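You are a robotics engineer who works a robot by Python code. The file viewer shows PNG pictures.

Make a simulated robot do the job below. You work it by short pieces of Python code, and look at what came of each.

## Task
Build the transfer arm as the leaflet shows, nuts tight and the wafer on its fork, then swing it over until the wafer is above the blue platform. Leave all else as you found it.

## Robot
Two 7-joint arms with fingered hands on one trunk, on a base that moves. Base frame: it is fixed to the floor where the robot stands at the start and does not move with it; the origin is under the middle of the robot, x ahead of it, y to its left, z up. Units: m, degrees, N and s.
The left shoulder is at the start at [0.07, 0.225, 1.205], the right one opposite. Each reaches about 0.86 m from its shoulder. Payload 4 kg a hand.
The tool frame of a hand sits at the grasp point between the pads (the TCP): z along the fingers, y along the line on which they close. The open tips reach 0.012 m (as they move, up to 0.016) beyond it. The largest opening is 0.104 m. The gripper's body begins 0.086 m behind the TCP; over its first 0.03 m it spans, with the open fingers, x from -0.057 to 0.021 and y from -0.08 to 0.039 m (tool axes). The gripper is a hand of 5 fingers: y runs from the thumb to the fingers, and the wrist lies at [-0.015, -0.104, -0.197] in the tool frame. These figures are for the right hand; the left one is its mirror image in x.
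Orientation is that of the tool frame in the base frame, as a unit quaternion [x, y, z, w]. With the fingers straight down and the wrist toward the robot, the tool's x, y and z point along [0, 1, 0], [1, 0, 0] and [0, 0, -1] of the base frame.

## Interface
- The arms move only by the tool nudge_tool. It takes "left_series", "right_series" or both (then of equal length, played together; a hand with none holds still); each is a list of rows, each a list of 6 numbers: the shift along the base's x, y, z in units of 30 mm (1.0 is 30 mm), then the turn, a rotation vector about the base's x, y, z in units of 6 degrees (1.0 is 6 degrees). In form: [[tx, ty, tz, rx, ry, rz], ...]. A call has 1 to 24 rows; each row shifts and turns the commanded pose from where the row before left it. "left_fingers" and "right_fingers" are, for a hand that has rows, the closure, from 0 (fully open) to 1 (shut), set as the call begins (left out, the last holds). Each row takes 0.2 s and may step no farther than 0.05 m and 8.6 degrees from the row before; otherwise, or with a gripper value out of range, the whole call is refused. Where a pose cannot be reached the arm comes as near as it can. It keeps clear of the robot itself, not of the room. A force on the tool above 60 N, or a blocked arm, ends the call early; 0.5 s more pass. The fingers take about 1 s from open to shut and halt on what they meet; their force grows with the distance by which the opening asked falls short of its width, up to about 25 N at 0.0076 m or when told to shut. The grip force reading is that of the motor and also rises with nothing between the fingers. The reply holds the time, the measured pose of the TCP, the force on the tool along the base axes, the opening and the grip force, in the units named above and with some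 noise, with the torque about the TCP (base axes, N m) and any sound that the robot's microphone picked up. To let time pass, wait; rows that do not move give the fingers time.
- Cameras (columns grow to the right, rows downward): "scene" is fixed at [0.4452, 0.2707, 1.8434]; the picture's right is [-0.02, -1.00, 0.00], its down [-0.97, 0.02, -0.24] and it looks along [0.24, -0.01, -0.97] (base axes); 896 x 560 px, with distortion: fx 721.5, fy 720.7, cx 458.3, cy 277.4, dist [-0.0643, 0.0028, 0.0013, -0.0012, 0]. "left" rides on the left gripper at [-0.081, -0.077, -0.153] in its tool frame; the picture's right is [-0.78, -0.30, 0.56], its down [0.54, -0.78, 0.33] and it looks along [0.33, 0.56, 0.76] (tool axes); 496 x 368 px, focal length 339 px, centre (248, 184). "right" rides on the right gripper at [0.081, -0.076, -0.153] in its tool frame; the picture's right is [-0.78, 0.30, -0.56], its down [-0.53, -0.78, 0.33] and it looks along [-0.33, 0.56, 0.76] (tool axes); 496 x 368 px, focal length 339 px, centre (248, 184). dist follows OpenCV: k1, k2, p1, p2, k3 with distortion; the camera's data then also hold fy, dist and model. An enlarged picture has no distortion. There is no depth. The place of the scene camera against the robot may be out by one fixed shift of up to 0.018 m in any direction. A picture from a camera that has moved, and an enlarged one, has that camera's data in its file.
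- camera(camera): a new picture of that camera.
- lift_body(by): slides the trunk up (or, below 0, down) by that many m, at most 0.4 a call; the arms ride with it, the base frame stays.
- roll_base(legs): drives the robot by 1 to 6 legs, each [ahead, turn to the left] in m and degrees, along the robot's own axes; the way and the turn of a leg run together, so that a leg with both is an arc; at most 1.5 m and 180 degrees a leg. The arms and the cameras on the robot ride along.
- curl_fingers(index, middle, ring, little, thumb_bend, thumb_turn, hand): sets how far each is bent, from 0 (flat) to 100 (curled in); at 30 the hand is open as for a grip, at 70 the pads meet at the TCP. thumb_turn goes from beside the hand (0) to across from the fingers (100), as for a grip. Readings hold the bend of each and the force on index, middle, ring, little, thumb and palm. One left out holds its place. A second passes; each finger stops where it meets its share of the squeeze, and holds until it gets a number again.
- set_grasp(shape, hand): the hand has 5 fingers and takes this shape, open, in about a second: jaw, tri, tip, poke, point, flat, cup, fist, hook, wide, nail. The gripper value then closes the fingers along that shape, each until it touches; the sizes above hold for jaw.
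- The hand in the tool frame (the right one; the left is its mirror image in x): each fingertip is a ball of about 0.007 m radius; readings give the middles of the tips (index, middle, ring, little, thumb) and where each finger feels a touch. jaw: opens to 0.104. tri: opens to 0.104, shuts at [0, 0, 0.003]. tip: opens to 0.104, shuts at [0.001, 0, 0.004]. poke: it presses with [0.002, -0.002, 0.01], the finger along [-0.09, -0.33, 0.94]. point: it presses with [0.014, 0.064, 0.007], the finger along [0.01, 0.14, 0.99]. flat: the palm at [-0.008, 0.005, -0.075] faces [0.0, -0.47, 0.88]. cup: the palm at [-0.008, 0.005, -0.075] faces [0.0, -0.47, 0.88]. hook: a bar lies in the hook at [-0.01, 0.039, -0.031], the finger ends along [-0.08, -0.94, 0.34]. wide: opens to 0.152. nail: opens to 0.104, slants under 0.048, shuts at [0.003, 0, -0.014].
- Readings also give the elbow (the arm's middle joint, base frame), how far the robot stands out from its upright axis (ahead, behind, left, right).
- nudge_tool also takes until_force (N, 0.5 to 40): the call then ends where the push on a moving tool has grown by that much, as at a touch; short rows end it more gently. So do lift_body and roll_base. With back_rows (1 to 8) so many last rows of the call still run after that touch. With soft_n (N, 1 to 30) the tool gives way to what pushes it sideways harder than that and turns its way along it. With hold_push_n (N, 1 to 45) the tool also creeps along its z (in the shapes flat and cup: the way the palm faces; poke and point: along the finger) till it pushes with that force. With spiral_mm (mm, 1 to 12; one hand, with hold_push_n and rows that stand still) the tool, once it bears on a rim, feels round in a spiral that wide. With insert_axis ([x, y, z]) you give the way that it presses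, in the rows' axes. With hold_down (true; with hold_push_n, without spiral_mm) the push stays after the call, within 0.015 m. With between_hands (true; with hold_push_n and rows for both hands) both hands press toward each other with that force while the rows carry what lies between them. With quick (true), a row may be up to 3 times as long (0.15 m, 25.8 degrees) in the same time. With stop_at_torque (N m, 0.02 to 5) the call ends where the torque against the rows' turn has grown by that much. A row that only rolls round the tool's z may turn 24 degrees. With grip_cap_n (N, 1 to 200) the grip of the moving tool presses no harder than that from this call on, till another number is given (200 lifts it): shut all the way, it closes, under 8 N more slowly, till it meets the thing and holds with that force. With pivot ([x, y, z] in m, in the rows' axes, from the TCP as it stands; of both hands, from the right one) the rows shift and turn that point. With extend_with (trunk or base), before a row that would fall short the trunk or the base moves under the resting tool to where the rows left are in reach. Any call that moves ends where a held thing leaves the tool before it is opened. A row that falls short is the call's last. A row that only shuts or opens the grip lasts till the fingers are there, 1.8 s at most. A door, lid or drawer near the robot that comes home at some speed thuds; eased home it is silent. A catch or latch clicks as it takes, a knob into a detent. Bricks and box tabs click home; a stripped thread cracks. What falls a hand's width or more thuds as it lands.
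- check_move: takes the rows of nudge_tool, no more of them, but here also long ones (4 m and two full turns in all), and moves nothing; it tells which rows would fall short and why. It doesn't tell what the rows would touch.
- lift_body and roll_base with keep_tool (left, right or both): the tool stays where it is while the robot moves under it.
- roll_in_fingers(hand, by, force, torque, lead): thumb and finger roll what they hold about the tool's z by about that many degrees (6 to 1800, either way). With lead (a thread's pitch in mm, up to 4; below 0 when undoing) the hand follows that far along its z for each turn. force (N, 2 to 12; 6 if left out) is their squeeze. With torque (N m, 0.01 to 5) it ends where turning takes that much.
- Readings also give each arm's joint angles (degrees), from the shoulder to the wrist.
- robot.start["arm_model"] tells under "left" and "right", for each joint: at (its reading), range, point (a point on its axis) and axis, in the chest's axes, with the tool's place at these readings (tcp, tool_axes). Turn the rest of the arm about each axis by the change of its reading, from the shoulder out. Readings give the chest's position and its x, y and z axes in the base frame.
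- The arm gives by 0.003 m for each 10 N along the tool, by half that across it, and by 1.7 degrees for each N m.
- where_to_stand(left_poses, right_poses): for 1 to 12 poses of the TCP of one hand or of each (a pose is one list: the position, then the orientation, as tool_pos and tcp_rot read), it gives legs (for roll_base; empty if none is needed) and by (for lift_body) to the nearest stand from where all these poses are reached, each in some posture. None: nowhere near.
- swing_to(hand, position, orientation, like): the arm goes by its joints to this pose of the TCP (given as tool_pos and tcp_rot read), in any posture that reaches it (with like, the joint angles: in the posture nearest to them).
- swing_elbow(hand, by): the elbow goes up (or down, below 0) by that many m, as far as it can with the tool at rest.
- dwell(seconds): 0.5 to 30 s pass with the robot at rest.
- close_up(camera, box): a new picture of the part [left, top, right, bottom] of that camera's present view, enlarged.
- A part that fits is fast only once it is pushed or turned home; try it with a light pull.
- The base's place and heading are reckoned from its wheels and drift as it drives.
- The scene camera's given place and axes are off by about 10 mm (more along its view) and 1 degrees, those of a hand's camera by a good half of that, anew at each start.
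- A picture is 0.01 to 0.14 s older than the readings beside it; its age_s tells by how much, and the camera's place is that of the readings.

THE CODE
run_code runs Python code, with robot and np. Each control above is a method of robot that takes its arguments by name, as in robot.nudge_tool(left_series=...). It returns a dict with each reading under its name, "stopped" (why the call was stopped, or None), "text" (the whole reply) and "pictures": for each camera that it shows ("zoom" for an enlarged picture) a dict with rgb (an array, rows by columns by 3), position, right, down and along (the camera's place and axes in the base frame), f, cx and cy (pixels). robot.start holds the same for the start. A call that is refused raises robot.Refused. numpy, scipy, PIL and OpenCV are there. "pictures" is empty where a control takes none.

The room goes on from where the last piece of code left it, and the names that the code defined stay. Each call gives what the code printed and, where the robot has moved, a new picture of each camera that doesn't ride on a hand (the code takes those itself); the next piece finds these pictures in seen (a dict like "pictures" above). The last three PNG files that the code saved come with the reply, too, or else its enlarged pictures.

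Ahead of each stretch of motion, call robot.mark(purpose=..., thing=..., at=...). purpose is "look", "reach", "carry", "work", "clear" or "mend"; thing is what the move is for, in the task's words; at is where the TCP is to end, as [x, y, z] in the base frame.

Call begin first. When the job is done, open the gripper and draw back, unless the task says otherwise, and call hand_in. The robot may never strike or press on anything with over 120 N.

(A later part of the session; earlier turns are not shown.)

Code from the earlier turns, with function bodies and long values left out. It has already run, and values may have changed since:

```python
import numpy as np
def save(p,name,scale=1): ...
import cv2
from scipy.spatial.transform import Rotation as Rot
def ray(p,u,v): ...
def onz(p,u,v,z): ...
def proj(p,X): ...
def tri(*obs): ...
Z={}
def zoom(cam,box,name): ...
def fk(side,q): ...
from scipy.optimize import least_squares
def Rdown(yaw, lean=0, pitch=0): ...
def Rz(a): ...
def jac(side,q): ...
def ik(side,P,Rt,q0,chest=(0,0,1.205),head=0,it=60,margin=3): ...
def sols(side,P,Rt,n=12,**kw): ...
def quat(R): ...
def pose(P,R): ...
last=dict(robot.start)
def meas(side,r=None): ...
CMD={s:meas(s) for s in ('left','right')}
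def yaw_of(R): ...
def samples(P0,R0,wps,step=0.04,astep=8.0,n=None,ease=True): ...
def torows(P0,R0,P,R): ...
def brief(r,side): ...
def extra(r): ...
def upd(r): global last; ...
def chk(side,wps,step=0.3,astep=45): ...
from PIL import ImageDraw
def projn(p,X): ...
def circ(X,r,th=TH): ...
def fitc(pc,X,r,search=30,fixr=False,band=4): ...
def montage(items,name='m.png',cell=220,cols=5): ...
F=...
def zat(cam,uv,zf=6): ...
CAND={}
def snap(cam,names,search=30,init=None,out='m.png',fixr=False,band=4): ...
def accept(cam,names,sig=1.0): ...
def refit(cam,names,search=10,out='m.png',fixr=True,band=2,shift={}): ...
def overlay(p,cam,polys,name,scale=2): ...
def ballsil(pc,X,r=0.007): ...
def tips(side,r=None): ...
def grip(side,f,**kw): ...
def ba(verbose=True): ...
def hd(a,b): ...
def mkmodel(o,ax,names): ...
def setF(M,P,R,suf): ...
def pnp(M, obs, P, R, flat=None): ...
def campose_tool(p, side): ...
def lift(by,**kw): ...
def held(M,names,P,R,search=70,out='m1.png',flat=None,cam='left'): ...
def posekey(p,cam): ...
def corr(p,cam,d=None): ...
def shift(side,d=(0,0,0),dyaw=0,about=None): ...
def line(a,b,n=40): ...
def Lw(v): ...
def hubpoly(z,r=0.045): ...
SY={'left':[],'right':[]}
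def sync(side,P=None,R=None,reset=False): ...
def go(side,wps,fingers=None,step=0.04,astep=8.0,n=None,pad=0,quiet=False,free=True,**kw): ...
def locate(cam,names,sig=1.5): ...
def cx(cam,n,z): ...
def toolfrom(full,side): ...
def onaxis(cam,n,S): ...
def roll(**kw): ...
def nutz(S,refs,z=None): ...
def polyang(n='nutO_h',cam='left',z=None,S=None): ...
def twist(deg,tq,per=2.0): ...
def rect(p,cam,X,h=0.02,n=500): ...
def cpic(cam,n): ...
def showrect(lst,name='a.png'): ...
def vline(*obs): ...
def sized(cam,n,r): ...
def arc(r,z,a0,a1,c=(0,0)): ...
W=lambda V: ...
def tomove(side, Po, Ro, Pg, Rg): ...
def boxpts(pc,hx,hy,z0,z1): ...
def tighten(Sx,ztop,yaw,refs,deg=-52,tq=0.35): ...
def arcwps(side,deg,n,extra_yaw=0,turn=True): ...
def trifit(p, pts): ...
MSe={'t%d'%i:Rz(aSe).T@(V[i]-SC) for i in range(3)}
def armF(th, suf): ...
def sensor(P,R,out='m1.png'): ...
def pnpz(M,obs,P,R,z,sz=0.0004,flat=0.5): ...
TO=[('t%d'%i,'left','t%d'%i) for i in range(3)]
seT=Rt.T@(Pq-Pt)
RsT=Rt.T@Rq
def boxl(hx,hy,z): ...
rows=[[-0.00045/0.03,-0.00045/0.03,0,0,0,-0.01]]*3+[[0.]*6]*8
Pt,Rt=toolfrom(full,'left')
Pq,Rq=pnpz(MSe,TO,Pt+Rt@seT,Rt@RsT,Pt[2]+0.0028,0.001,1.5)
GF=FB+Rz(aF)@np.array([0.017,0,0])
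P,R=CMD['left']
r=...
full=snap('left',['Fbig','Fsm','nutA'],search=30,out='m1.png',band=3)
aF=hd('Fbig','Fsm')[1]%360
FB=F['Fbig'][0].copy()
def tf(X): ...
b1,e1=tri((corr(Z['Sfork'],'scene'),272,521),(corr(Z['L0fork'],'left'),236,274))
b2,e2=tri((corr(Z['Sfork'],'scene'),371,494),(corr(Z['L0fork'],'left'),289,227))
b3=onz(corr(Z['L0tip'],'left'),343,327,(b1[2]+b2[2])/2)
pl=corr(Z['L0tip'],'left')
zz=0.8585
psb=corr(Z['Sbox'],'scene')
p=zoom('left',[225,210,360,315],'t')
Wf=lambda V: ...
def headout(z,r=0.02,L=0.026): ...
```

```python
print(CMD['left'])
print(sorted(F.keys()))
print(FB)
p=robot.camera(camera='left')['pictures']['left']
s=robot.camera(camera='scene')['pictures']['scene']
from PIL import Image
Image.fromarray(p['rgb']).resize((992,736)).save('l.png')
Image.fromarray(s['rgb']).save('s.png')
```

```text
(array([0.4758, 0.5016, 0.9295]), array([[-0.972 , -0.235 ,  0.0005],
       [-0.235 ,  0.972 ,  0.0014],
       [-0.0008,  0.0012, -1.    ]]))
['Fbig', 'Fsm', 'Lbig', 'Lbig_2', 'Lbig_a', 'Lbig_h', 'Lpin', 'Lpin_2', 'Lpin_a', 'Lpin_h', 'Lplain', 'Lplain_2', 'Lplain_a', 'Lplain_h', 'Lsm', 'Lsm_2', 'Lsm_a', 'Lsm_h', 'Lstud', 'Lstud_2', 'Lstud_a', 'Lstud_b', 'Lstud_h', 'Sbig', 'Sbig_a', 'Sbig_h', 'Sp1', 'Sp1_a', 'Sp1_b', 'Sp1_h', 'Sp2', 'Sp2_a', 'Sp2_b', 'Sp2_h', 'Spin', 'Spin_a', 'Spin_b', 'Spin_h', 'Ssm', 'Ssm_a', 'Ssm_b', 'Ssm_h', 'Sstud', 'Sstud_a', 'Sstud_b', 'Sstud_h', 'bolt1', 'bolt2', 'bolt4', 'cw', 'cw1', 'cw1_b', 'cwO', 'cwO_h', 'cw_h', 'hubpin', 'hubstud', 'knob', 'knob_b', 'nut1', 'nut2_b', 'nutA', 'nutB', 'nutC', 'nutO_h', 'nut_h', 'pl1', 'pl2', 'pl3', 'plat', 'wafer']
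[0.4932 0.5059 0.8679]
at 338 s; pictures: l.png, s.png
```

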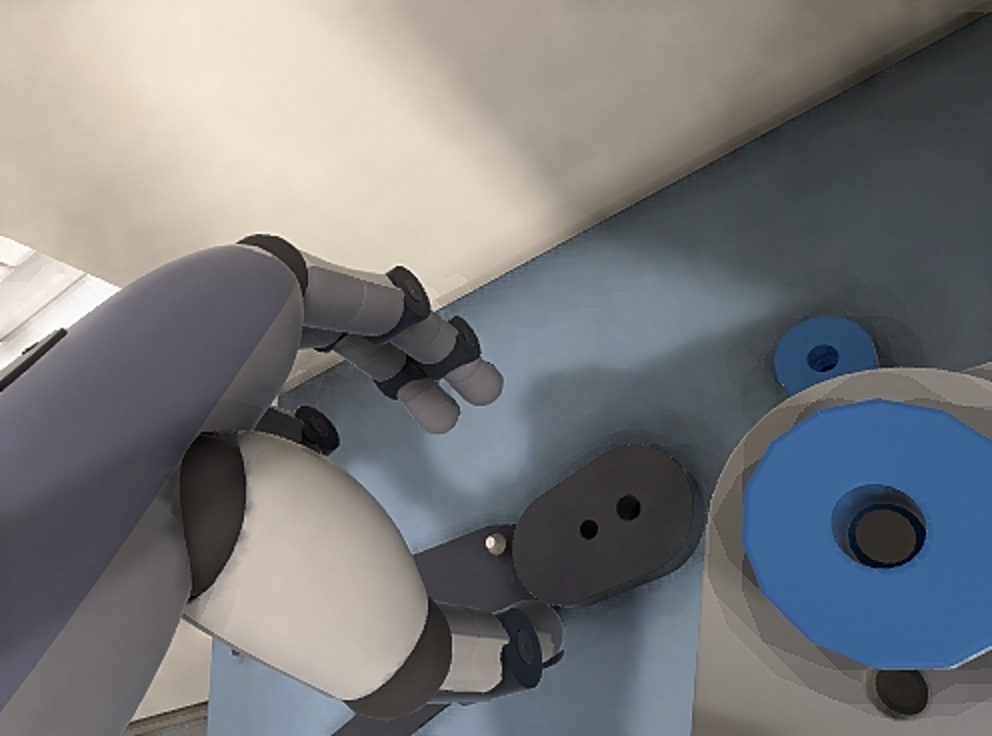

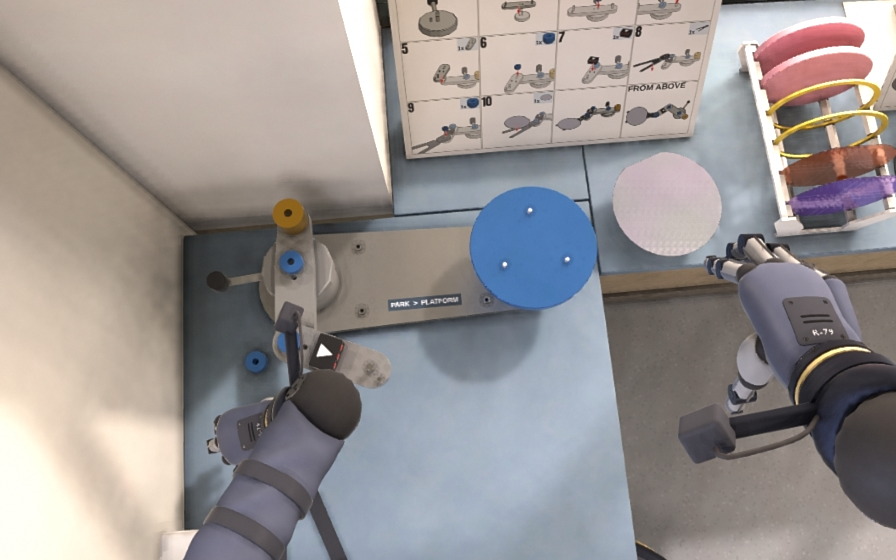

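```python
full=snap('left',['Fbig','Fsm','nutA'],search=12,out='m1.png',band=3)
print(cx('left','Fbig',0.8679),cx('left','Fsm',0.8679),cx('left','nutA',0.8732),F['Fbig'],F['Fsm'],F['nutA'])
print('tool',toolfrom(full,'left')[0],meas('left')[0],CMD['left'][0])
print(GF,aF)
print({k:last[k] for k in last if k.startswith('left')})
print(corr(full,'left')['position'])
```

```text
[0.4932 0.5059 0.8679] [0.4777 0.5021 0.8679] [0.564  0.5335 0.8732] [array([0.4932, 0.5059, 0.8679]), 0.0044] [array([0.4776, 0.5021, 0.8679]), 0.0034] [array([0.564 , 0.5334, 0.8732]), 0.0045]
tool [0.4752 0.5015 0.9286] [0.4738 0.5011 0.9285] [0.4758 0.5016 0.9295]
[0.4768 0.5019 0.8678] 193.7
{'left_tool_pos': [0.4738, 0.5011, 0.9285], 'left_tcp_rot': [-0.12, 0.993, 0.002, 0.001], 'left_contact_force': [-0.5, 0.2, -0.2], 'left_moment': [-0.02, 0.04, -0.01], 'left_finger_gap': 0.0578, 'left_grasp_force': 0.1, 'left_shape': 'tri', 'left_bend': [47.0, 48.0, 95.0, 96.0, 48.0, 100.0], 'left_finger forces': [0.1, 0.1, 0.0, 0.0, 0.0, 0.0], 'left_fingertips': [[-0.009, 0.0364, 0.0038], [0.0089, 0.0358, 0.0037], [0.0251, -0.0066, -0.0549], [0.0358, -0.0074, -0.0615], [-0.0002, -0.0375, 0.0033]], 'left_joint angles': [60.0, 61.0, -86.9, 85.1, 49.3, -91.5, 135.9], 'left_elbow': [0.2218, 0.5055, 1.2576], "left joints allow a turn about the tool's z of": [100.0, -70.0]}
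[0.5752 0.4457 1.0787]
at 338 s; pictures: m1.png
```

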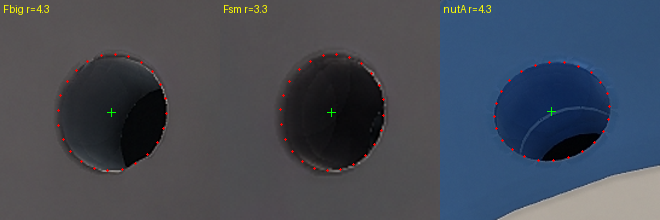

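```python
robot.mark(purpose='reach',thing='fork',at=[0.4767,0.5019,0.870])
P,R=CMD['left']
r=go('left',[(np.array([0.4769,0.5019,0.8705]),Rdown(103.7))],step=0.008,until_force=3,free=False)
full=snap('left',['Fbig','Fsm','nutA'],search=12,out='m1.png',band=3); save(full,'b.png',2)
print('tool',toolfrom(full,'left')[0],meas('left')[0],CMD['left'][0])
```

```text
t=340.6 stop=None left P=[0.477  0.5027 0.8693] yaw=103.4 tilt=0.2 F=[0.8, -0.7, 0.0] M=[0.04, -0.01, 0.0] gap=0.0578 gf=0.0 ff=[0.1, 0.4, 0.1, 0.1, 0.0, 0.1]
   q=[55.6, 55.2, -89.1, 75.3, 47.7, -84.1, 136.8] elbow=[0.2384, 0.4849, 1.2322] chest=[0.001, 0.0003, 1.3463]
   touch [None, [0.0132, 0.0359, 0.0117], None, None, None]
tool [0.4795 0.5038 0.8696] [0.477  0.5027 0.8693] [0.4769 0.5019 0.8705]
at 341 s; pictures: scene, m1.png, b.png
```

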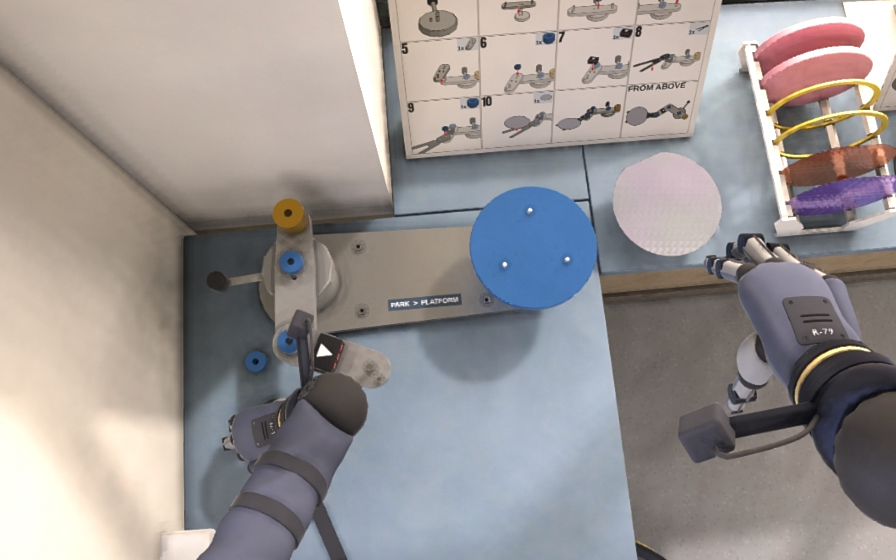

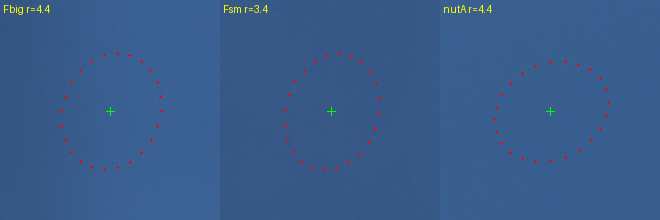

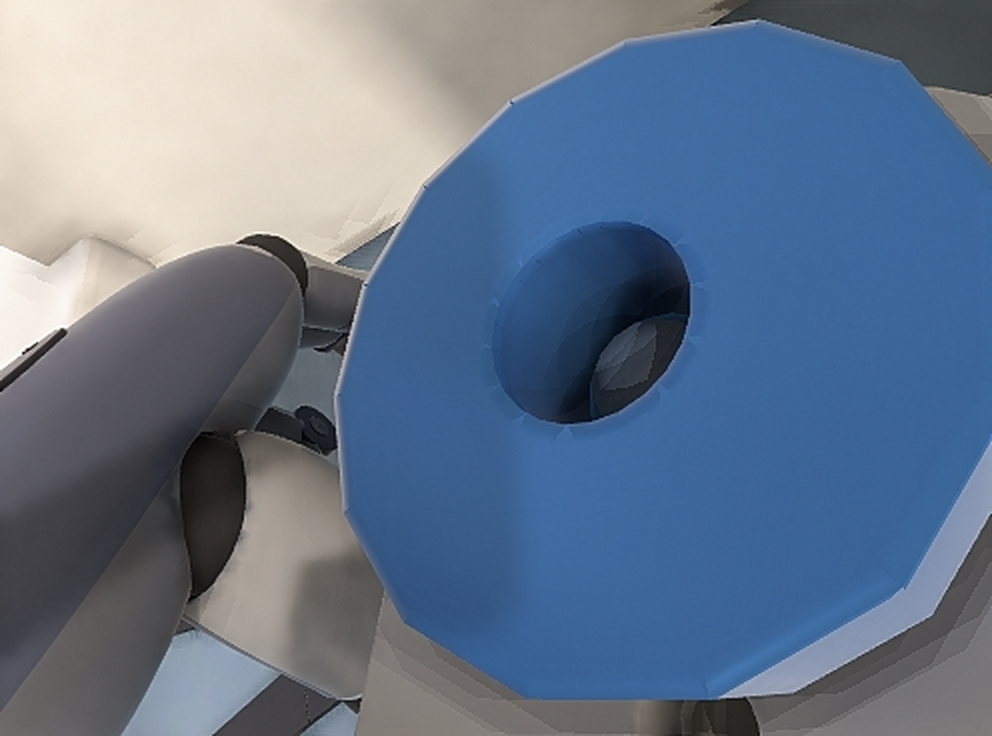

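```python
r=upd(robot.nudge_tool(left_series=[[0.]*6]*4,left_fingers=1.0,grip_cap_n=200)); brief(r,'left'); extra(r); print(r['left_fingertips'],r.get('left_touch'))
```

```text
t=342.5 stop=None left P=[0.477  0.503  0.8695] yaw=103.6 tilt=0.3 F=[0.3, 0.9, 0.6] M=[0.02, -0.02, -0.01] gap=0.0309 gf=25.4 ff=[13.7, 11.5, 0.1, 0.0, 24.8, 0.0]
   q=[55.7, 55.3, -89.2, 75.3, 47.7, -84.1, 136.9] elbow=[0.2384, 0.4849, 1.2322] chest=[0.0009, 0.0004, 1.3463]
[[-0.0094, 0.0245, 0.0038], [0.0094, 0.0228, 0.0036], [0.0252, -0.0074, -0.0618], [0.0362, -0.0081, -0.0682], [-0.0003, -0.0273, 0.0026]] [[-0.0091, 0.0197, 0.0037], [0.0079, 0.0183, 0.0038], None, None, [-0.0009, -0.0216, 0.0029]]
at 343 s; pictures: scene
```

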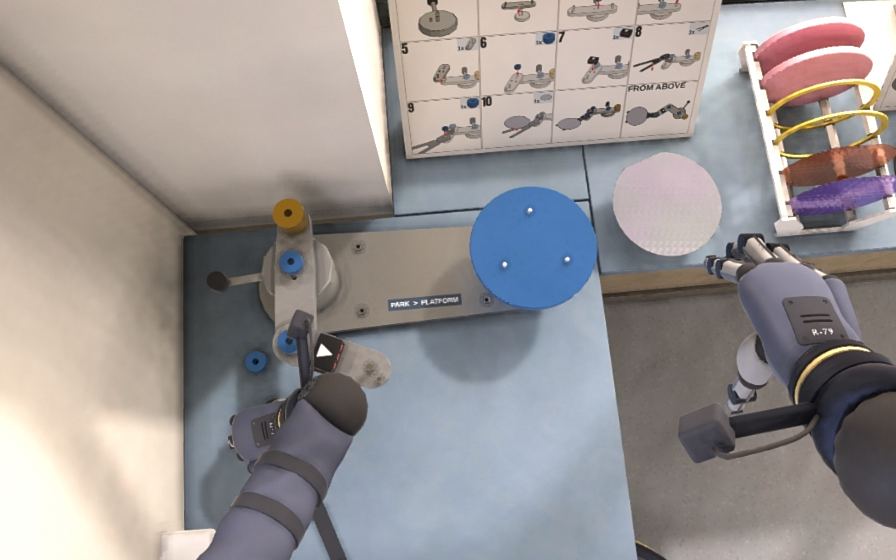

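```python
robot.mark(purpose='carry',thing='fork',at=[0.523,0.356,0.995])
P,R=CMD['left']
r=go('left',[(P+[0,0,0.012],R)],step=0.006,quiet=True,free=False) if False else None
rows=[[0,0,d/0.03,0,0,0] for d in (0.004,0.008,0.014,0.02,0.02,0.014)]
r=upd(robot.nudge_tool(left_series=rows)); CMD['left']=(P+[0,0,0.08],R); sync('left'); brief(r,'left'); extra(r); print(r['left_fingertips'],r.get('left_touch'))
F['Fbig_h']=[F['Fbig'][0]+[0,0,0.08],0.0044]; F['Fsm_h']=[F['Fsm'][0]+[0,0,0.08],0.0034]
full=snap('left',['Fbig_h','Fsm_h','nut2_b'],search=40,out='m1.png',band=3); save(full,'b.png',2)
print('tool',toolfrom(full,'left')[0],meas('left')[0],CMD['left'][0])
```

```text
t=344.2 stop=None left P=[0.4761 0.5041 0.9502] yaw=103.6 tilt=0.3 F=[0.3, 0.6, -1.3] M=[0.01, -0.07, 0.0] gap=0.0306 gf=24.9 ff=[14.1, 11.1, 0.1, 0.1, 25.2, 0.0]
   q=[60.9, 62.3, -85.2, 87.0, 49.5, -93.8, 134.7] elbow=[0.2219, 0.5057, 1.2626] chest=[0.001, 0.0005, 1.3463]
[[-0.0094, 0.0245, 0.0038], [0.0094, 0.0228, 0.0036], [0.0246, -0.0041, -0.066], [0.037, -0.006, -0.0714], [-0.0003, -0.0273, 0.0026]] [[-0.0088, 0.0201, 0.0034], [0.0075, 0.0194, 0.004], None, None, [-0.0002, -0.0224, 0.0037]]
tool [0.4765 0.5016 0.9476] [0.4761 0.5041 0.9502] [0.4767 0.5025 0.9504]
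at 344 s; pictures: scene, m1.png, b.png
```

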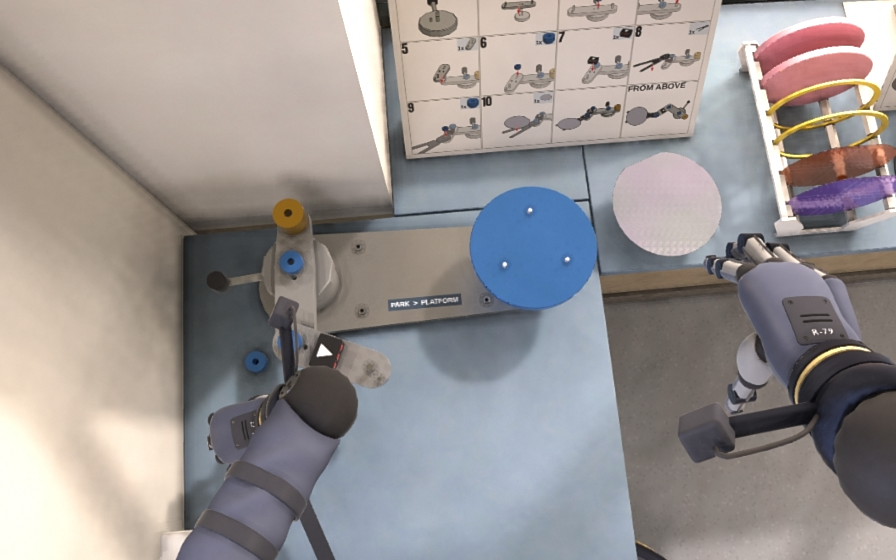

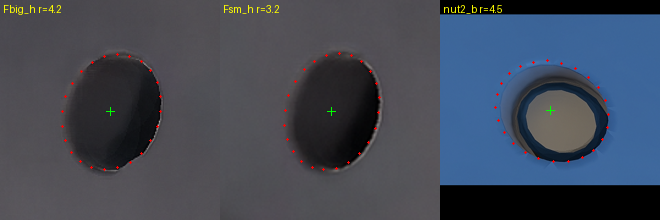

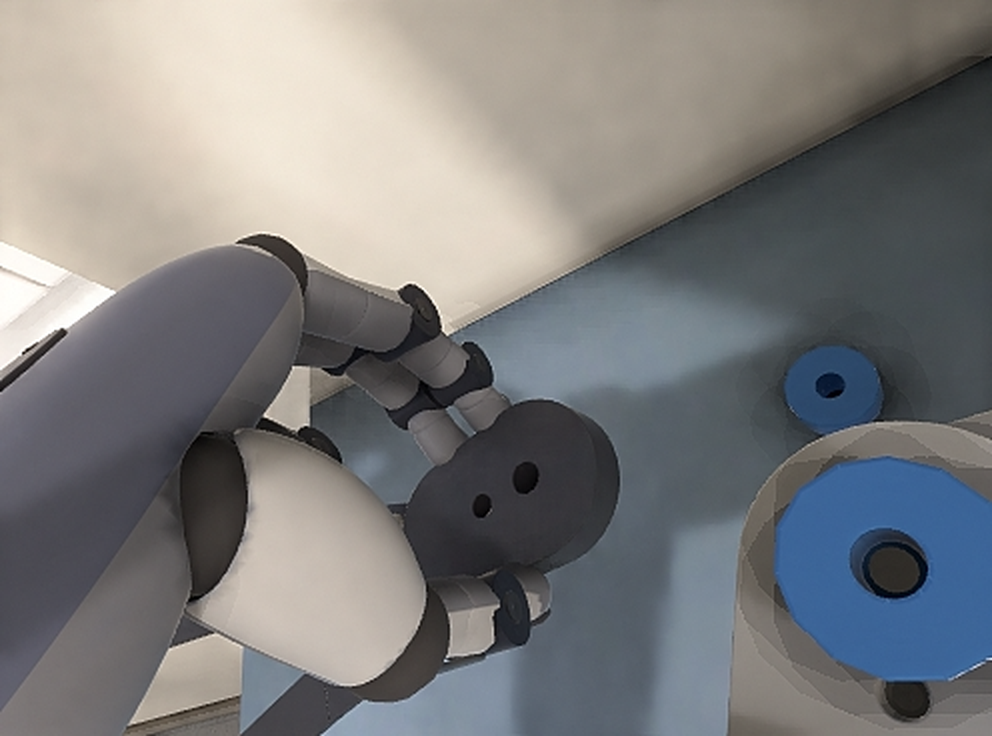

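```python
print(list(Z.keys()))
print(cx('left','Fbig_h',0.948),cx('left','Fsm_h',0.948), sized('left','Fbig_h') if False else '')
p=zoom('left',[60,270,220,368],'Lprong'); save(p,'z.png',2)
```

```text
['L0hub', 'L0links', 'L0fork', 'R0plat', 'R0wafer', 'R0link', 'Shub', 'Slong', 'Sshort', 'Splat', 'Swafer', 'Sfork', 'Sbase', 'R0w1', 'R0leaf', 'L0tip', 'Sbox', 't', 'L1wafer', 't2', 'L2sens', 'Ssens', 'L3sens', 'Ssens2']
[0.4913 0.5031 0.948 ] [0.4768 0.499  0.948 ]
at 344 s; pictures: Lprong.png, z.png
```

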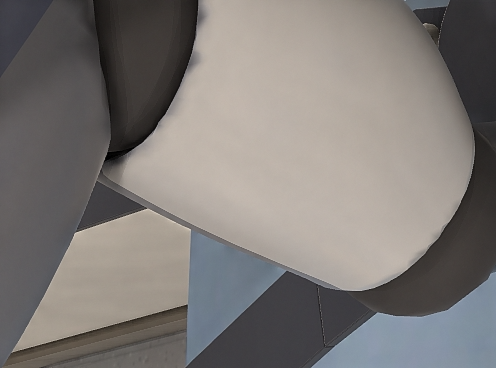

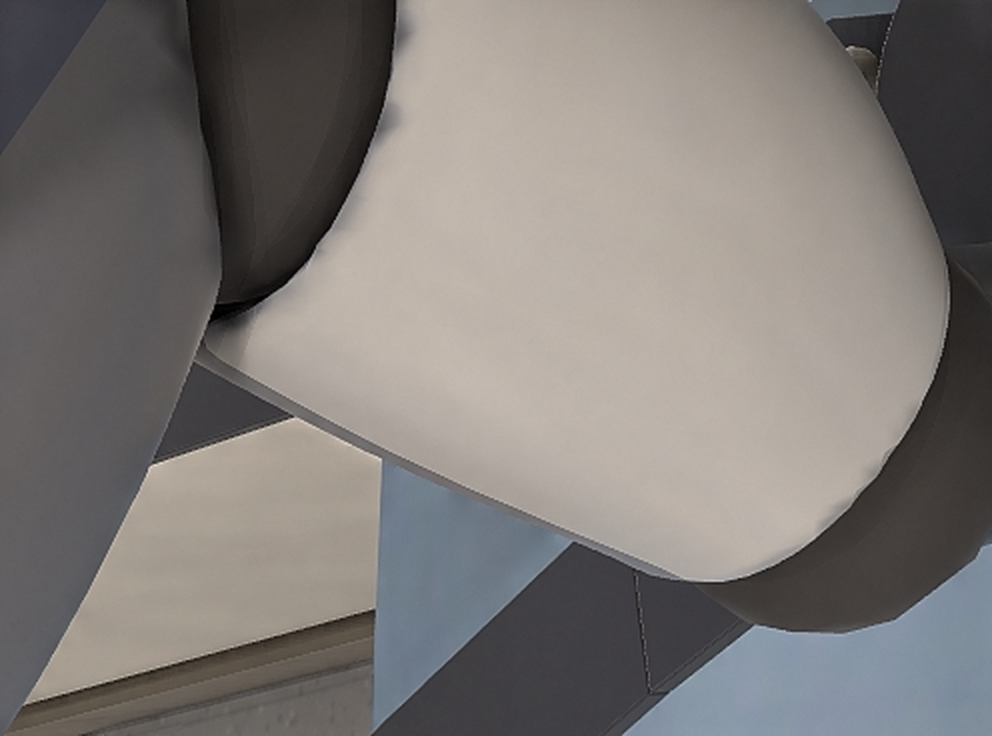

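```python
def rectF(p,cam,P,R,z,smin=-0.03,smax=0.22,w=0.06,k=4500):
    pc=corr(p,cam); ss=np.arange(smin,smax,1/k); tt=np.arange(w,-w,-1/k); Sg,Tg=np.meshgrid(ss,tt)
    X=P+np.c_[Sg.ravel(),Tg.ravel(),np.full(Sg.size,z)]@R.T; uv=projn(pc,X).astype(np.float32)
    a=cv2.remap(p['rgb'],uv[:,0].reshape(Sg.shape),uv[:,1].reshape(Sg.shape),cv2.INTER_CUBIC)
    a=(255*(a/255.)**0.7).astype(np.uint8); im=Image.fromarray(a); d=ImageDraw.Draw(im)
    for s in np.arange(0,smax,0.02):
        for t in np.arange(-0.04,0.0401,0.01):
            u,v=(s-smin)*k,(w-t)*k; d.ellipse([u-1,v-1,u+1,v+1],fill=(255,255,0))
        d.text(((s-smin)*k-8,2),'%d'%round(s*1000),fill=(255,255,0))
    return np.array(im)
a=rectF(Z['L0fork'],'left',FB,Rz(aF),-0.0094); b=rectF(Z['Sfork'],'scene',FB,Rz(aF),-0.0094)
Image.fromarray(np.vstack([a,b])).save('a.png')
```

```text
at 344 s; pictures: a.png
```

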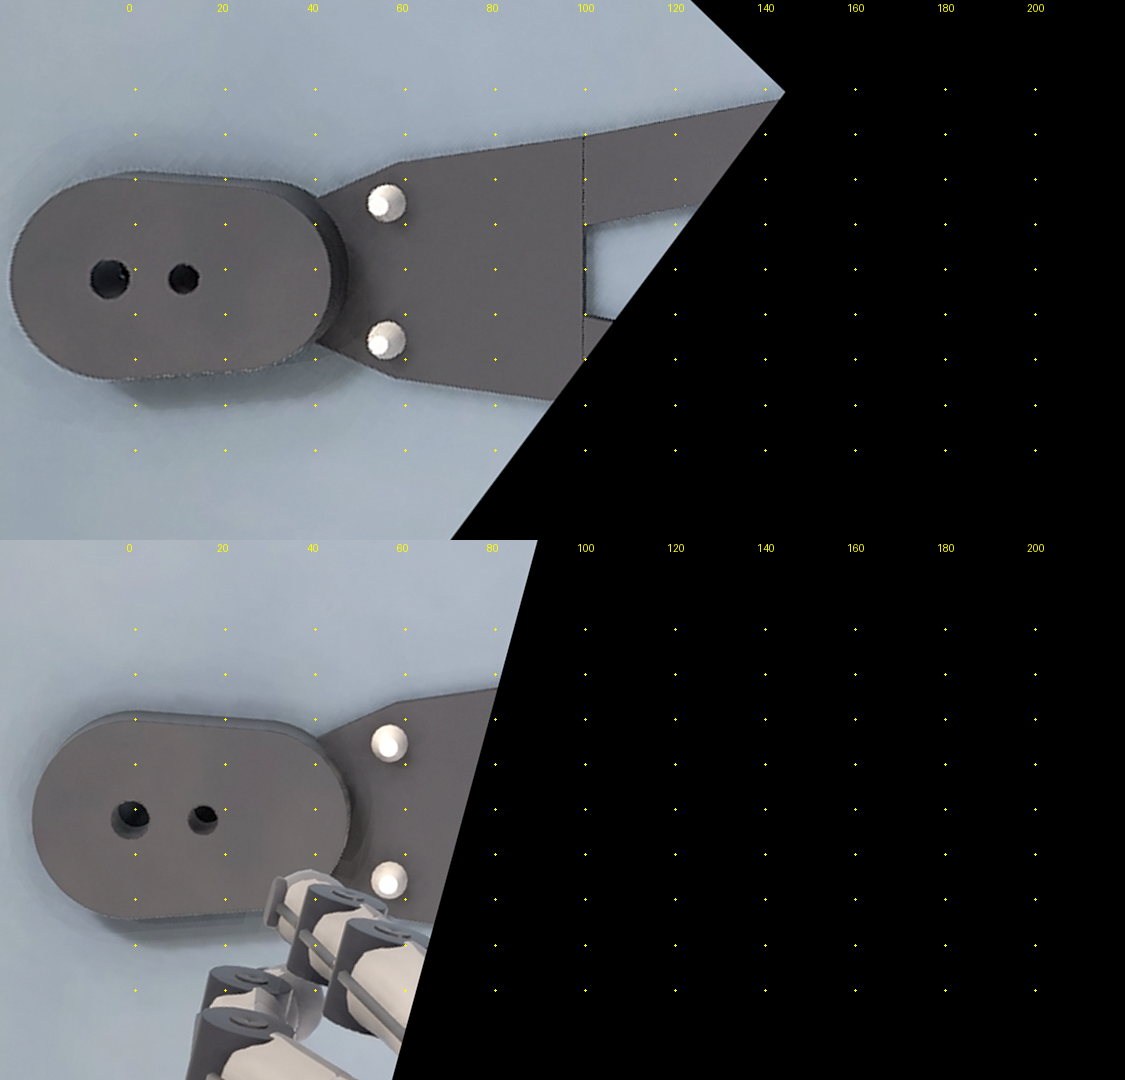

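```python
zp=-0.0094
def tin(s): return 0.010+(s-0.100)*0.1845
def tout(s): return 0.0295+(s-0.0995)*0.195
def forkfit(P,R,holes,pts,lines,show=True,prior=None):
    def res(x):
        RR=Rot.from_rotvec(x[3:]).as_matrix()@R; PP=P+x[:3]; e=[]
        for M,cam,k in holes:
            c=CAND[(cam,k)]; e+=list((projn(corr(c['p'],cam),PP+RR@np.array(M))[0]-c['uv'])/1.5)
        for M,p,cam,uv,sg in pts:
            e+=list((projn(corr(p,cam),PP+RR@np.array(M))[0]-uv)/sg)
        for A,B,p,cam,uvs,sg in lines:
            a,b=projn(corr(p,cam),PP+np.array([A,B])@RR.T); n=np.array([-(b-a)[1],(b-a)[0]]); n/=np.linalg.norm(n)
            e+=[(np.array(uv)-a)@n/sg for uv in uvs]
        e+=list(x[:3]/0.01)
        if prior: e+=list(prior(PP,RR))
        return np.array(e)
    s=least_squares(res,np.zeros(6),x_scale=1e-3); x=s.x; RR=Rot.from_rotvec(x[3:]).as_matrix()@R
    sd=np.sqrt(np.diag(np.linalg.inv(s.jac.T@s.jac)))
    print('fork P',P+x[:3],'ypr',Rot.from_matrix(RR).as_euler('ZYX',degrees=True).round(2),'res',s.fun.round(1),'sd',(sd[:3]*1000).round(2),np.degrees(sd[3:]).round(2))
    return P+x[:3],RR
pp=Z['Lprong']; h=lambda u,v:(u/2-0.25,v/2-0.25)
holes=[((0,0,0),'left','Fbig_h'),((0.016,0,0),'left','Fsm_h')]
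pts=[((0.0995,0.0295,zp),pp,'left',h(650,692),2)]
lines=[((0.1,tin(0.1),zp),(0.2,tin(0.2),zp),pp,'left',[h(574,543),h(370,736)],2),
       ((0.1,-tin(0.1),zp),(0.2,-tin(0.2),zp),pp,'left',[h(288,414),h(153,459)],2),
       ((0.0995,0.0,zp),(0.0995,0.03,zp),pp,'left',[h(636,575)],2)]
Pf,Rf=forkfit(FB+[0,0,0.08],Rz(aF),holes,pts,lines)
def forkpolys(P,R):
    L=lambda A,B,n=25: P+np.linspace(A,B,n)@R.T
    out=[]
    for sg in (1,-1):
        out.append(np.vstack([L((0.1,sg*tin(0.1),zp),(0.205,sg*tin(0.205),zp)),L((0.0995,sg*0.0295,zp),(0.205,sg*tout(0.205),zp)),L((0.058,sg*0.024,zp),(0.0995,sg*0.0295,zp),10)]))
    a=np.radians(np.arange(0,360,10))
    out.append(P+np.c_[0.022*np.cos(a),0.022*np.sin(a),0*a]@R.T)
    out.append(P+np.array([[0.0564,0.0153,-0.006],[0.0564,-0.0153,-0.006],[0.203,0.04,-0.006],[0.203,-0.04,-0.006],[0,0,0],[0.016,0,0]])@R.T)
    return out
overlay(full,'left',forkpolys(Pf,Rf),'a.png',2)
Pt,Rt=toolfrom(full,'left'); print('in tool',Rt.T@(Pf-Pt),Rot.from_matrix(Rt.T@Rf).as_matrix().round(3))
```

```text
fork P [0.4938 0.5015 0.9522] ypr [-167.99    6.7     1.8 ] res [ 0.6 -0.2 -0.8  0.2  0.1  0.2 -0.3 -1.1  0.2  0.6  0.9  0.1 -0.4  0.4] sd [1.4  0.93 2.44] [2.11 1.64 0.82]
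in tool [-0.0168 -0.0042 -0.0046] [[ 0.993  0.031  0.113]
 [ 0.028 -0.999  0.034]
 [ 0.114 -0.031 -0.993]]
at 344 s; pictures: a.png
```

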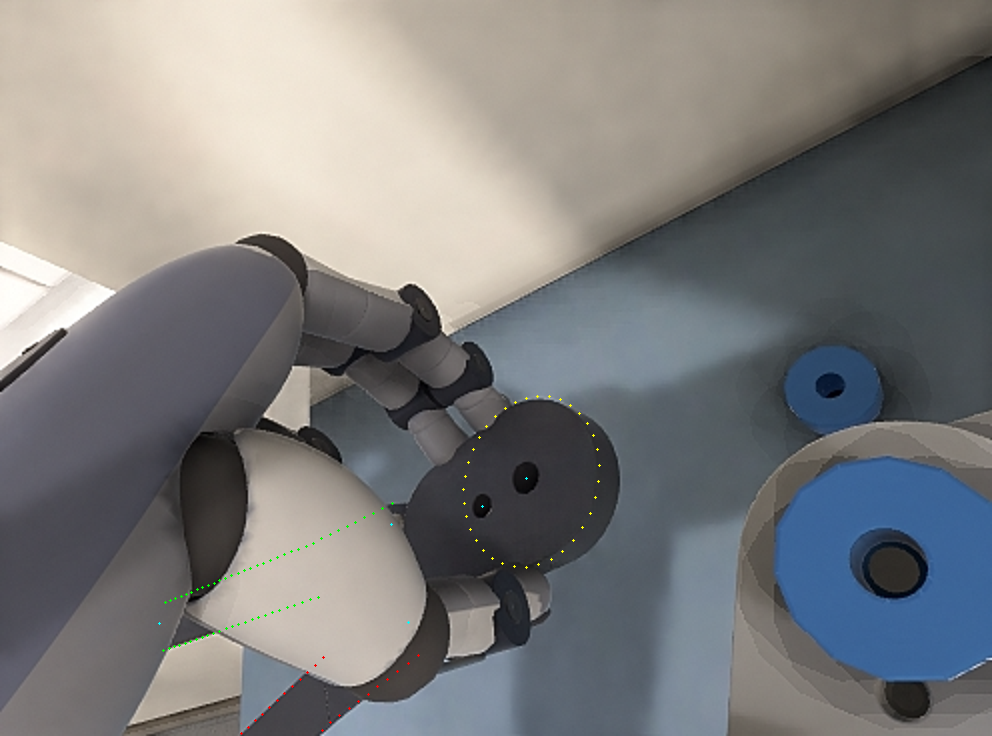

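```python
Pt,Rt=toolfrom(full,'left')
def prior(PP,RR):
    g=Rt.T@(PP+RR@np.array([0.017,0,-0.002])-Pt); return [(g[2]-0.0038)/0.0008]
Pf,Rf=forkfit(FB+[0,0,0.08],Rz(aF),holes,pts,lines,prior=prior)
overlay(full,'left',forkpolys(Pf,Rf),'a.png',2)
FinT=(Rt.T@(Pf-Pt),Rt.T@Rf); print(FinT)
aT=hd('Sstud_b','Spin_b') if False else np.degrees(np.arctan2(*(F['Spin_b'][0]-F['Sstud_b'][0])[1::-1]))
print(aT,F['Sstud_b'],F['Spin_b'])
def toolfor(Pg,Rg,FinT):
    R=Rg@FinT[1].T; return Pg-R@FinT[0],R
Pg,Rg=toolfor(np.r_[F['Sstud_b'][0][:2],1.003+0.012+0.012],Rz(215.3),FinT); print(Pg,Rg,yaw_of(Rg))
P,R=CMD['left']
wps=[(P+[0,0,0.075],R),(Pg+[-0.012,0.04,0.012],Rg),(Pg,Rg),(Pg-[0,0,0.034],Rg)]
chk('left',wps)
```

```text
fork P [0.4912 0.5032 0.9478] ypr [-166.93    4.8    -0.66] res [ 0.4  0.1 -0.4  0.2  0.8 -0.5 -1.  -1.6  0.7  1.4  0.3 -0.2 -0.3 -0.
 -0.7] sd [0.51 0.35 0.88] [1.95 1.16 0.52]
(array([-0.0147, -0.002 , -0.0001]), array([[ 0.9968,  0.0083,  0.0807],
       [ 0.0092, -0.9999, -0.0115],
       [ 0.0806,  0.0121, -0.9967]]))
-144.52198793314292 [array([0.5375, 0.3666, 1.003 ]), 0.003] [array([0.5251, 0.3578, 0.9899]), 0.002]
[0.5244 0.3596 1.0281] [[-0.8087 -0.5853 -0.0588]
 [-0.5827  0.8107 -0.0564]
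 [ 0.0807 -0.0115 -0.9967]] 125.82726842936822
4 rows: every row is in reach
left fingertips at the last pose, as now bent (base frame): [[0.518, 0.384, 0.989], [0.504, 0.373, 0.99], [0.51, 0.346, 1.061], [0.502, 0.338, 1.067], [0.54, 0.338, 0.991]]
at 344 s; pictures: scene, a.png
```

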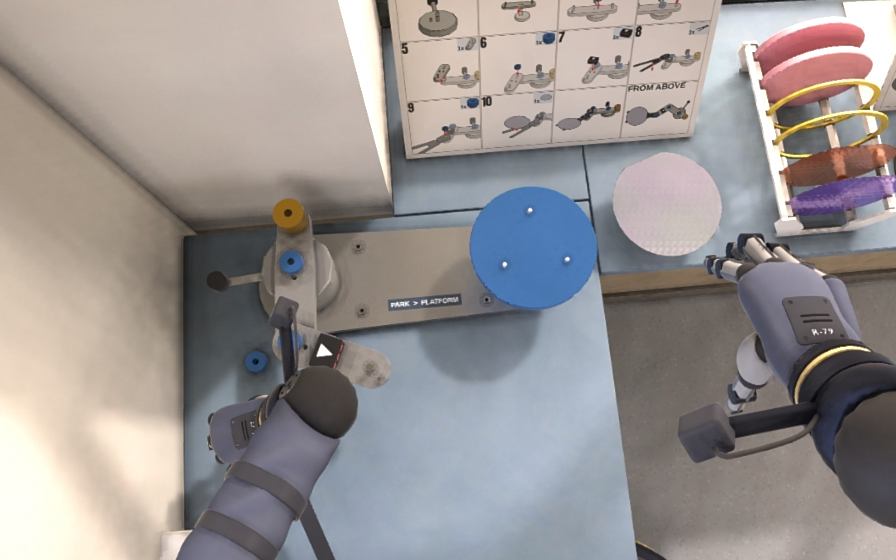

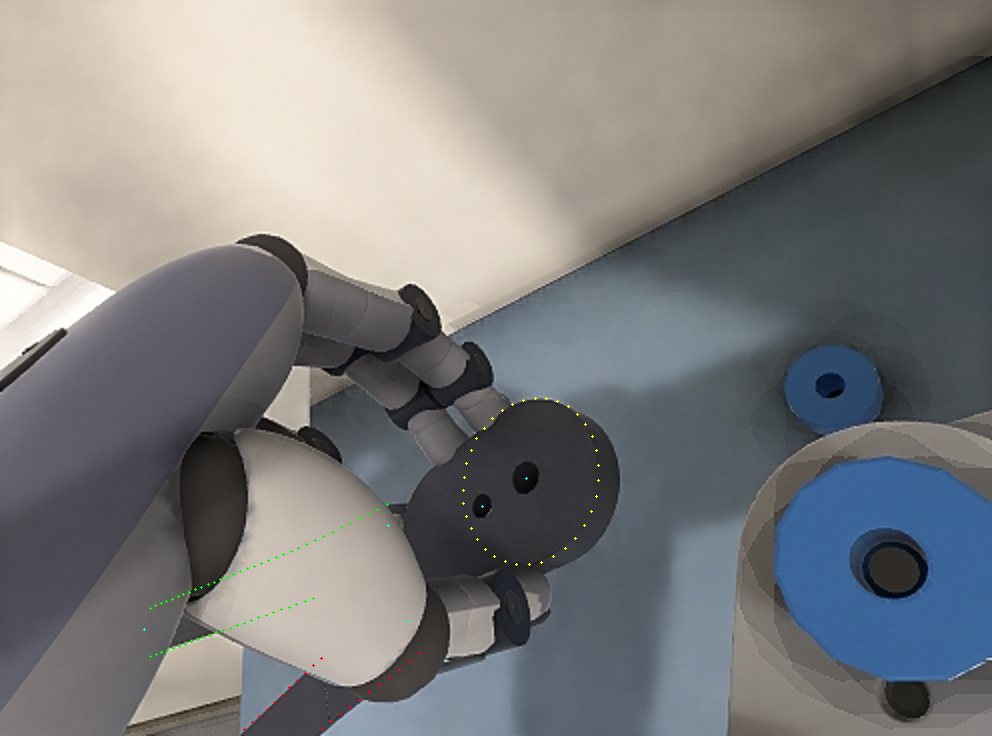

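```python
P,R=CMD['left']
Rm=Rot.from_matrix([R,Rg]); from scipy.spatial.transform import Slerp
sl=Slerp([0,1],Rm)
wps=[(P+[0,-0.003,0.05],sl(0.2).as_matrix()),(P+[0.008,-0.035,0.085],sl(0.5).as_matrix()),(Pg+[-0.012,0.04,0.012],sl(0.95).as_matrix()),(Pg,Rg)]
r=go('left',wps,step=0.022,astep=4,pad=1)
Pt,Rt=meas('left'); Pf=Pt+Rt@FinT[0]; Rf=Rt@FinT[1]
F['Fbig_h'][0]=Pf; F['Fsm_h'][0]=Pf+Rf@[0.016,0,0]
full=snap('left',['Fbig_h','Fsm_h','Sstud_b','Spin_b','nut2_b','bolt1','bolt2','bolt4'],search=25,out='m1.png',band=3); save(full,'b.png',2)
print(r['left_fingertips'],r.get('left_touch'))
```

```text
t=346.8 stop=None left P=[0.5248 0.3595 1.027 ] yaw=125.8 tilt=4.5 F=[0.3, -0.5, -1.5] M=[0.05, -0.05, 0.03] gap=0.0305 gf=24.8 ff=[14.2, 11.0, 0.0, 0.0, 25.3, 0.1]
   q=[81.0, 41.9, -97.1, 75.4, 78.0, -111.1, 158.1] elbow=[0.3247, 0.4318, 1.3054] chest=[0.0006, 0.0005, 1.3479]
   touch [[-0.0086, 0.02, 0.004], [0.008, 0.0197, 0.0038], None, None, [-0.0006, -0.0221, 0.0033]]
[[-0.0094, 0.0245, 0.0038], [0.0094, 0.0228, 0.0036], [0.0246, -0.0041, -0.066], [0.037, -0.006, -0.0714], [-0.0003, -0.0273, 0.0026]] [[-0.0086, 0.02, 0.004], [0.008, 0.0197, 0.0038], None, None, [-0.0006, -0.0221, 0.0033]]
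at 347 s; pictures: scene, m1.png, b.png
```

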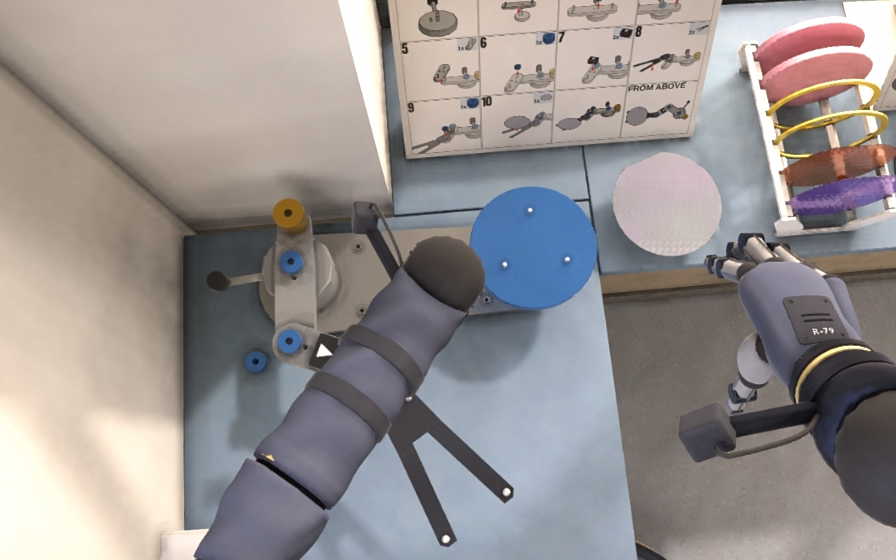

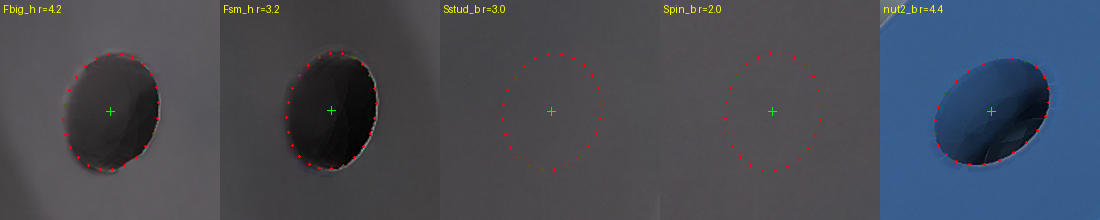

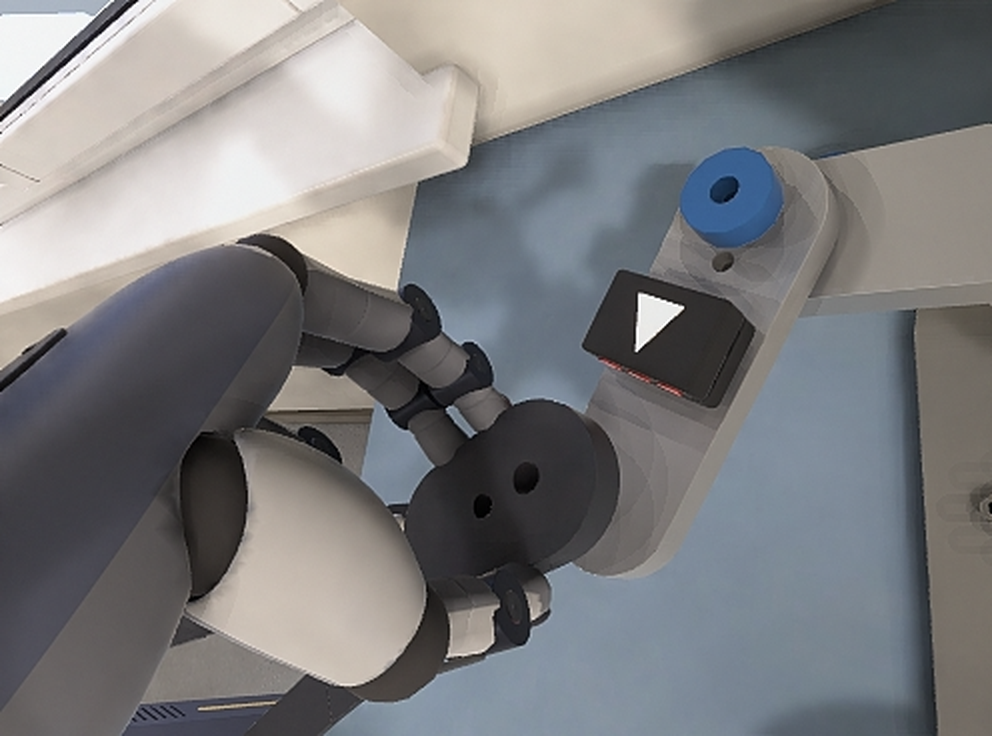

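```python
print(F['Ssm_b'],F['nut2_b'])
full=snap('left',['Fbig_h','Fsm_h','nut2_b','Ssm_b'],search=15,out='m1.png',band=3)
print(cx('left','nut2_b',F['nut2_b'][0][2]),cx('left','Ssm_b',F['Ssm_b'][0][2]))
pa=zoom('scene',[425,470,545,555],'Stips'); save(pa,'a.png',1)
pb=zoom('scene',[380,380,460,450],'Sroot'); save(pb,'b.png',1)
```

```text
[array([0.5651, 0.4462, 0.9808]), 0.0034] [array([0.5703, 0.4603, 0.998 ]), 0.0045]
[0.571  0.4599 0.998 ] [0.566  0.4448 0.9808]
at 347 s; pictures: a.png, Sroot.png, b.png
```

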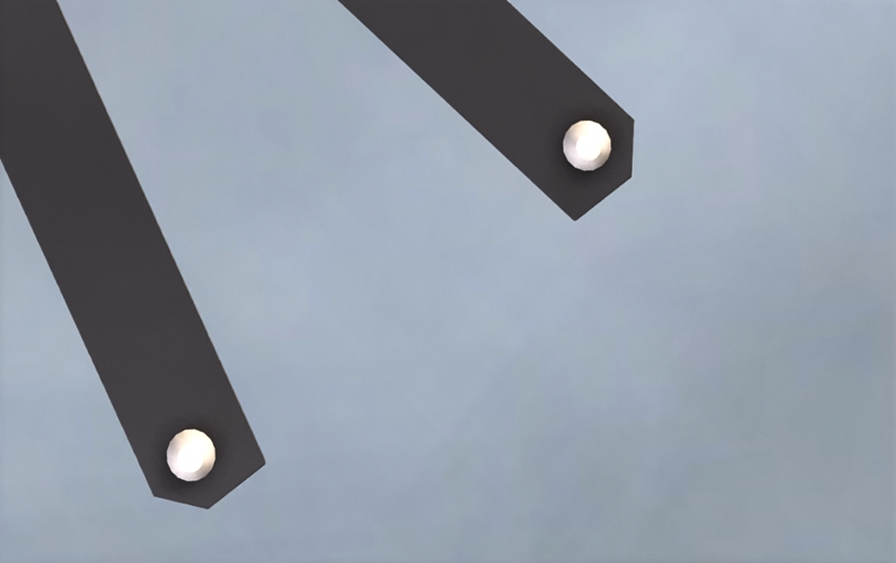

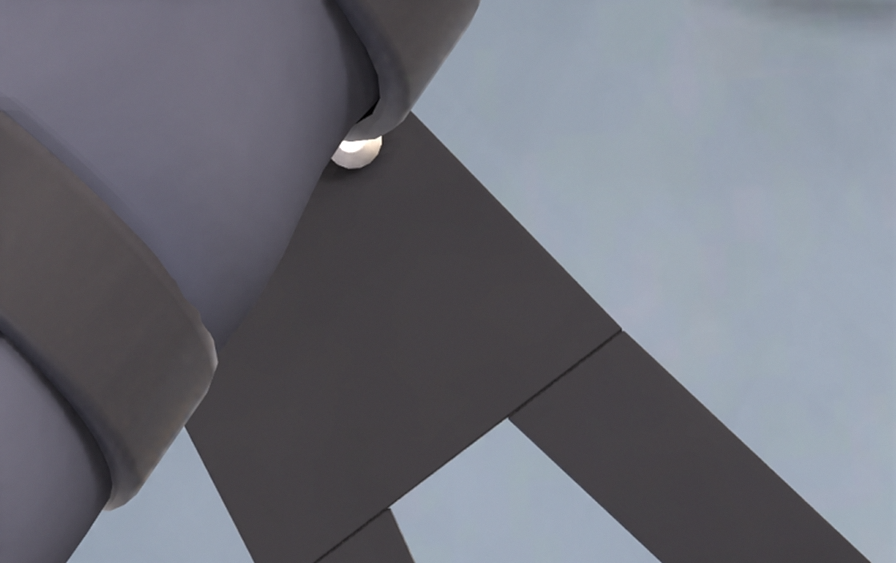

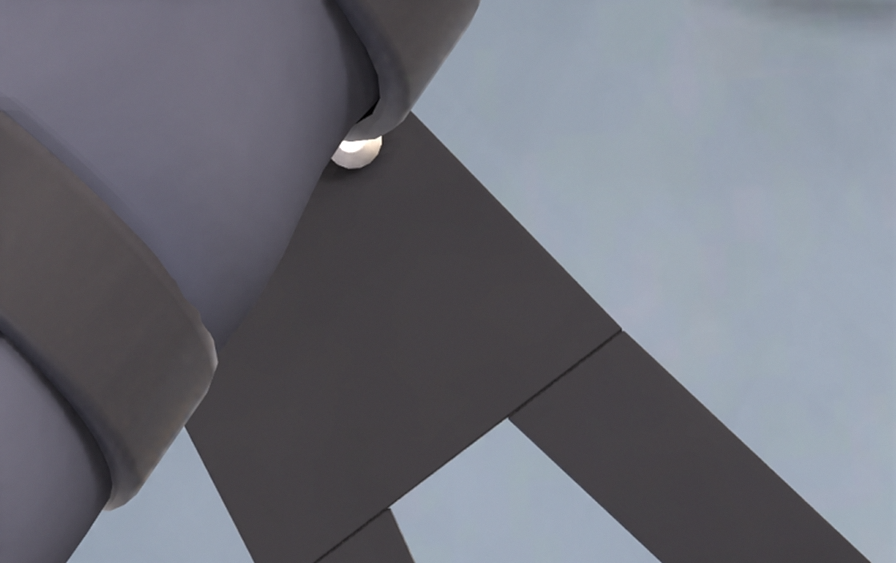

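```python
locate('left',['nut2_b','Ssm_b'])
pp=zoom('left',[60,270,220,368],'Lprong2'); save(pp,'z.png',2)
print(cx('left','nut2_b',F['nut2_b'][0][2]),cx('left','Ssm_b',F['Ssm_b'][0][2]))
print(tri((corr(pp,'left'),*h(650,692)),(corr(pb,'scene'),622,329)))
```

```text
locate [-0.5  -0.58  0.49] [ 0.01 -0.01 -0.01] [ 0.   1.4 -0.2 -4.2]
[0.5702 0.4605 0.998 ] [0.5652 0.4455 0.9808]
(array([0.474 , 0.285 , 1.0167]), [4.6470492131322985e-07, 4.6470492116571234e-07])
at 347 s; pictures: Lprong2.png, z.png
```

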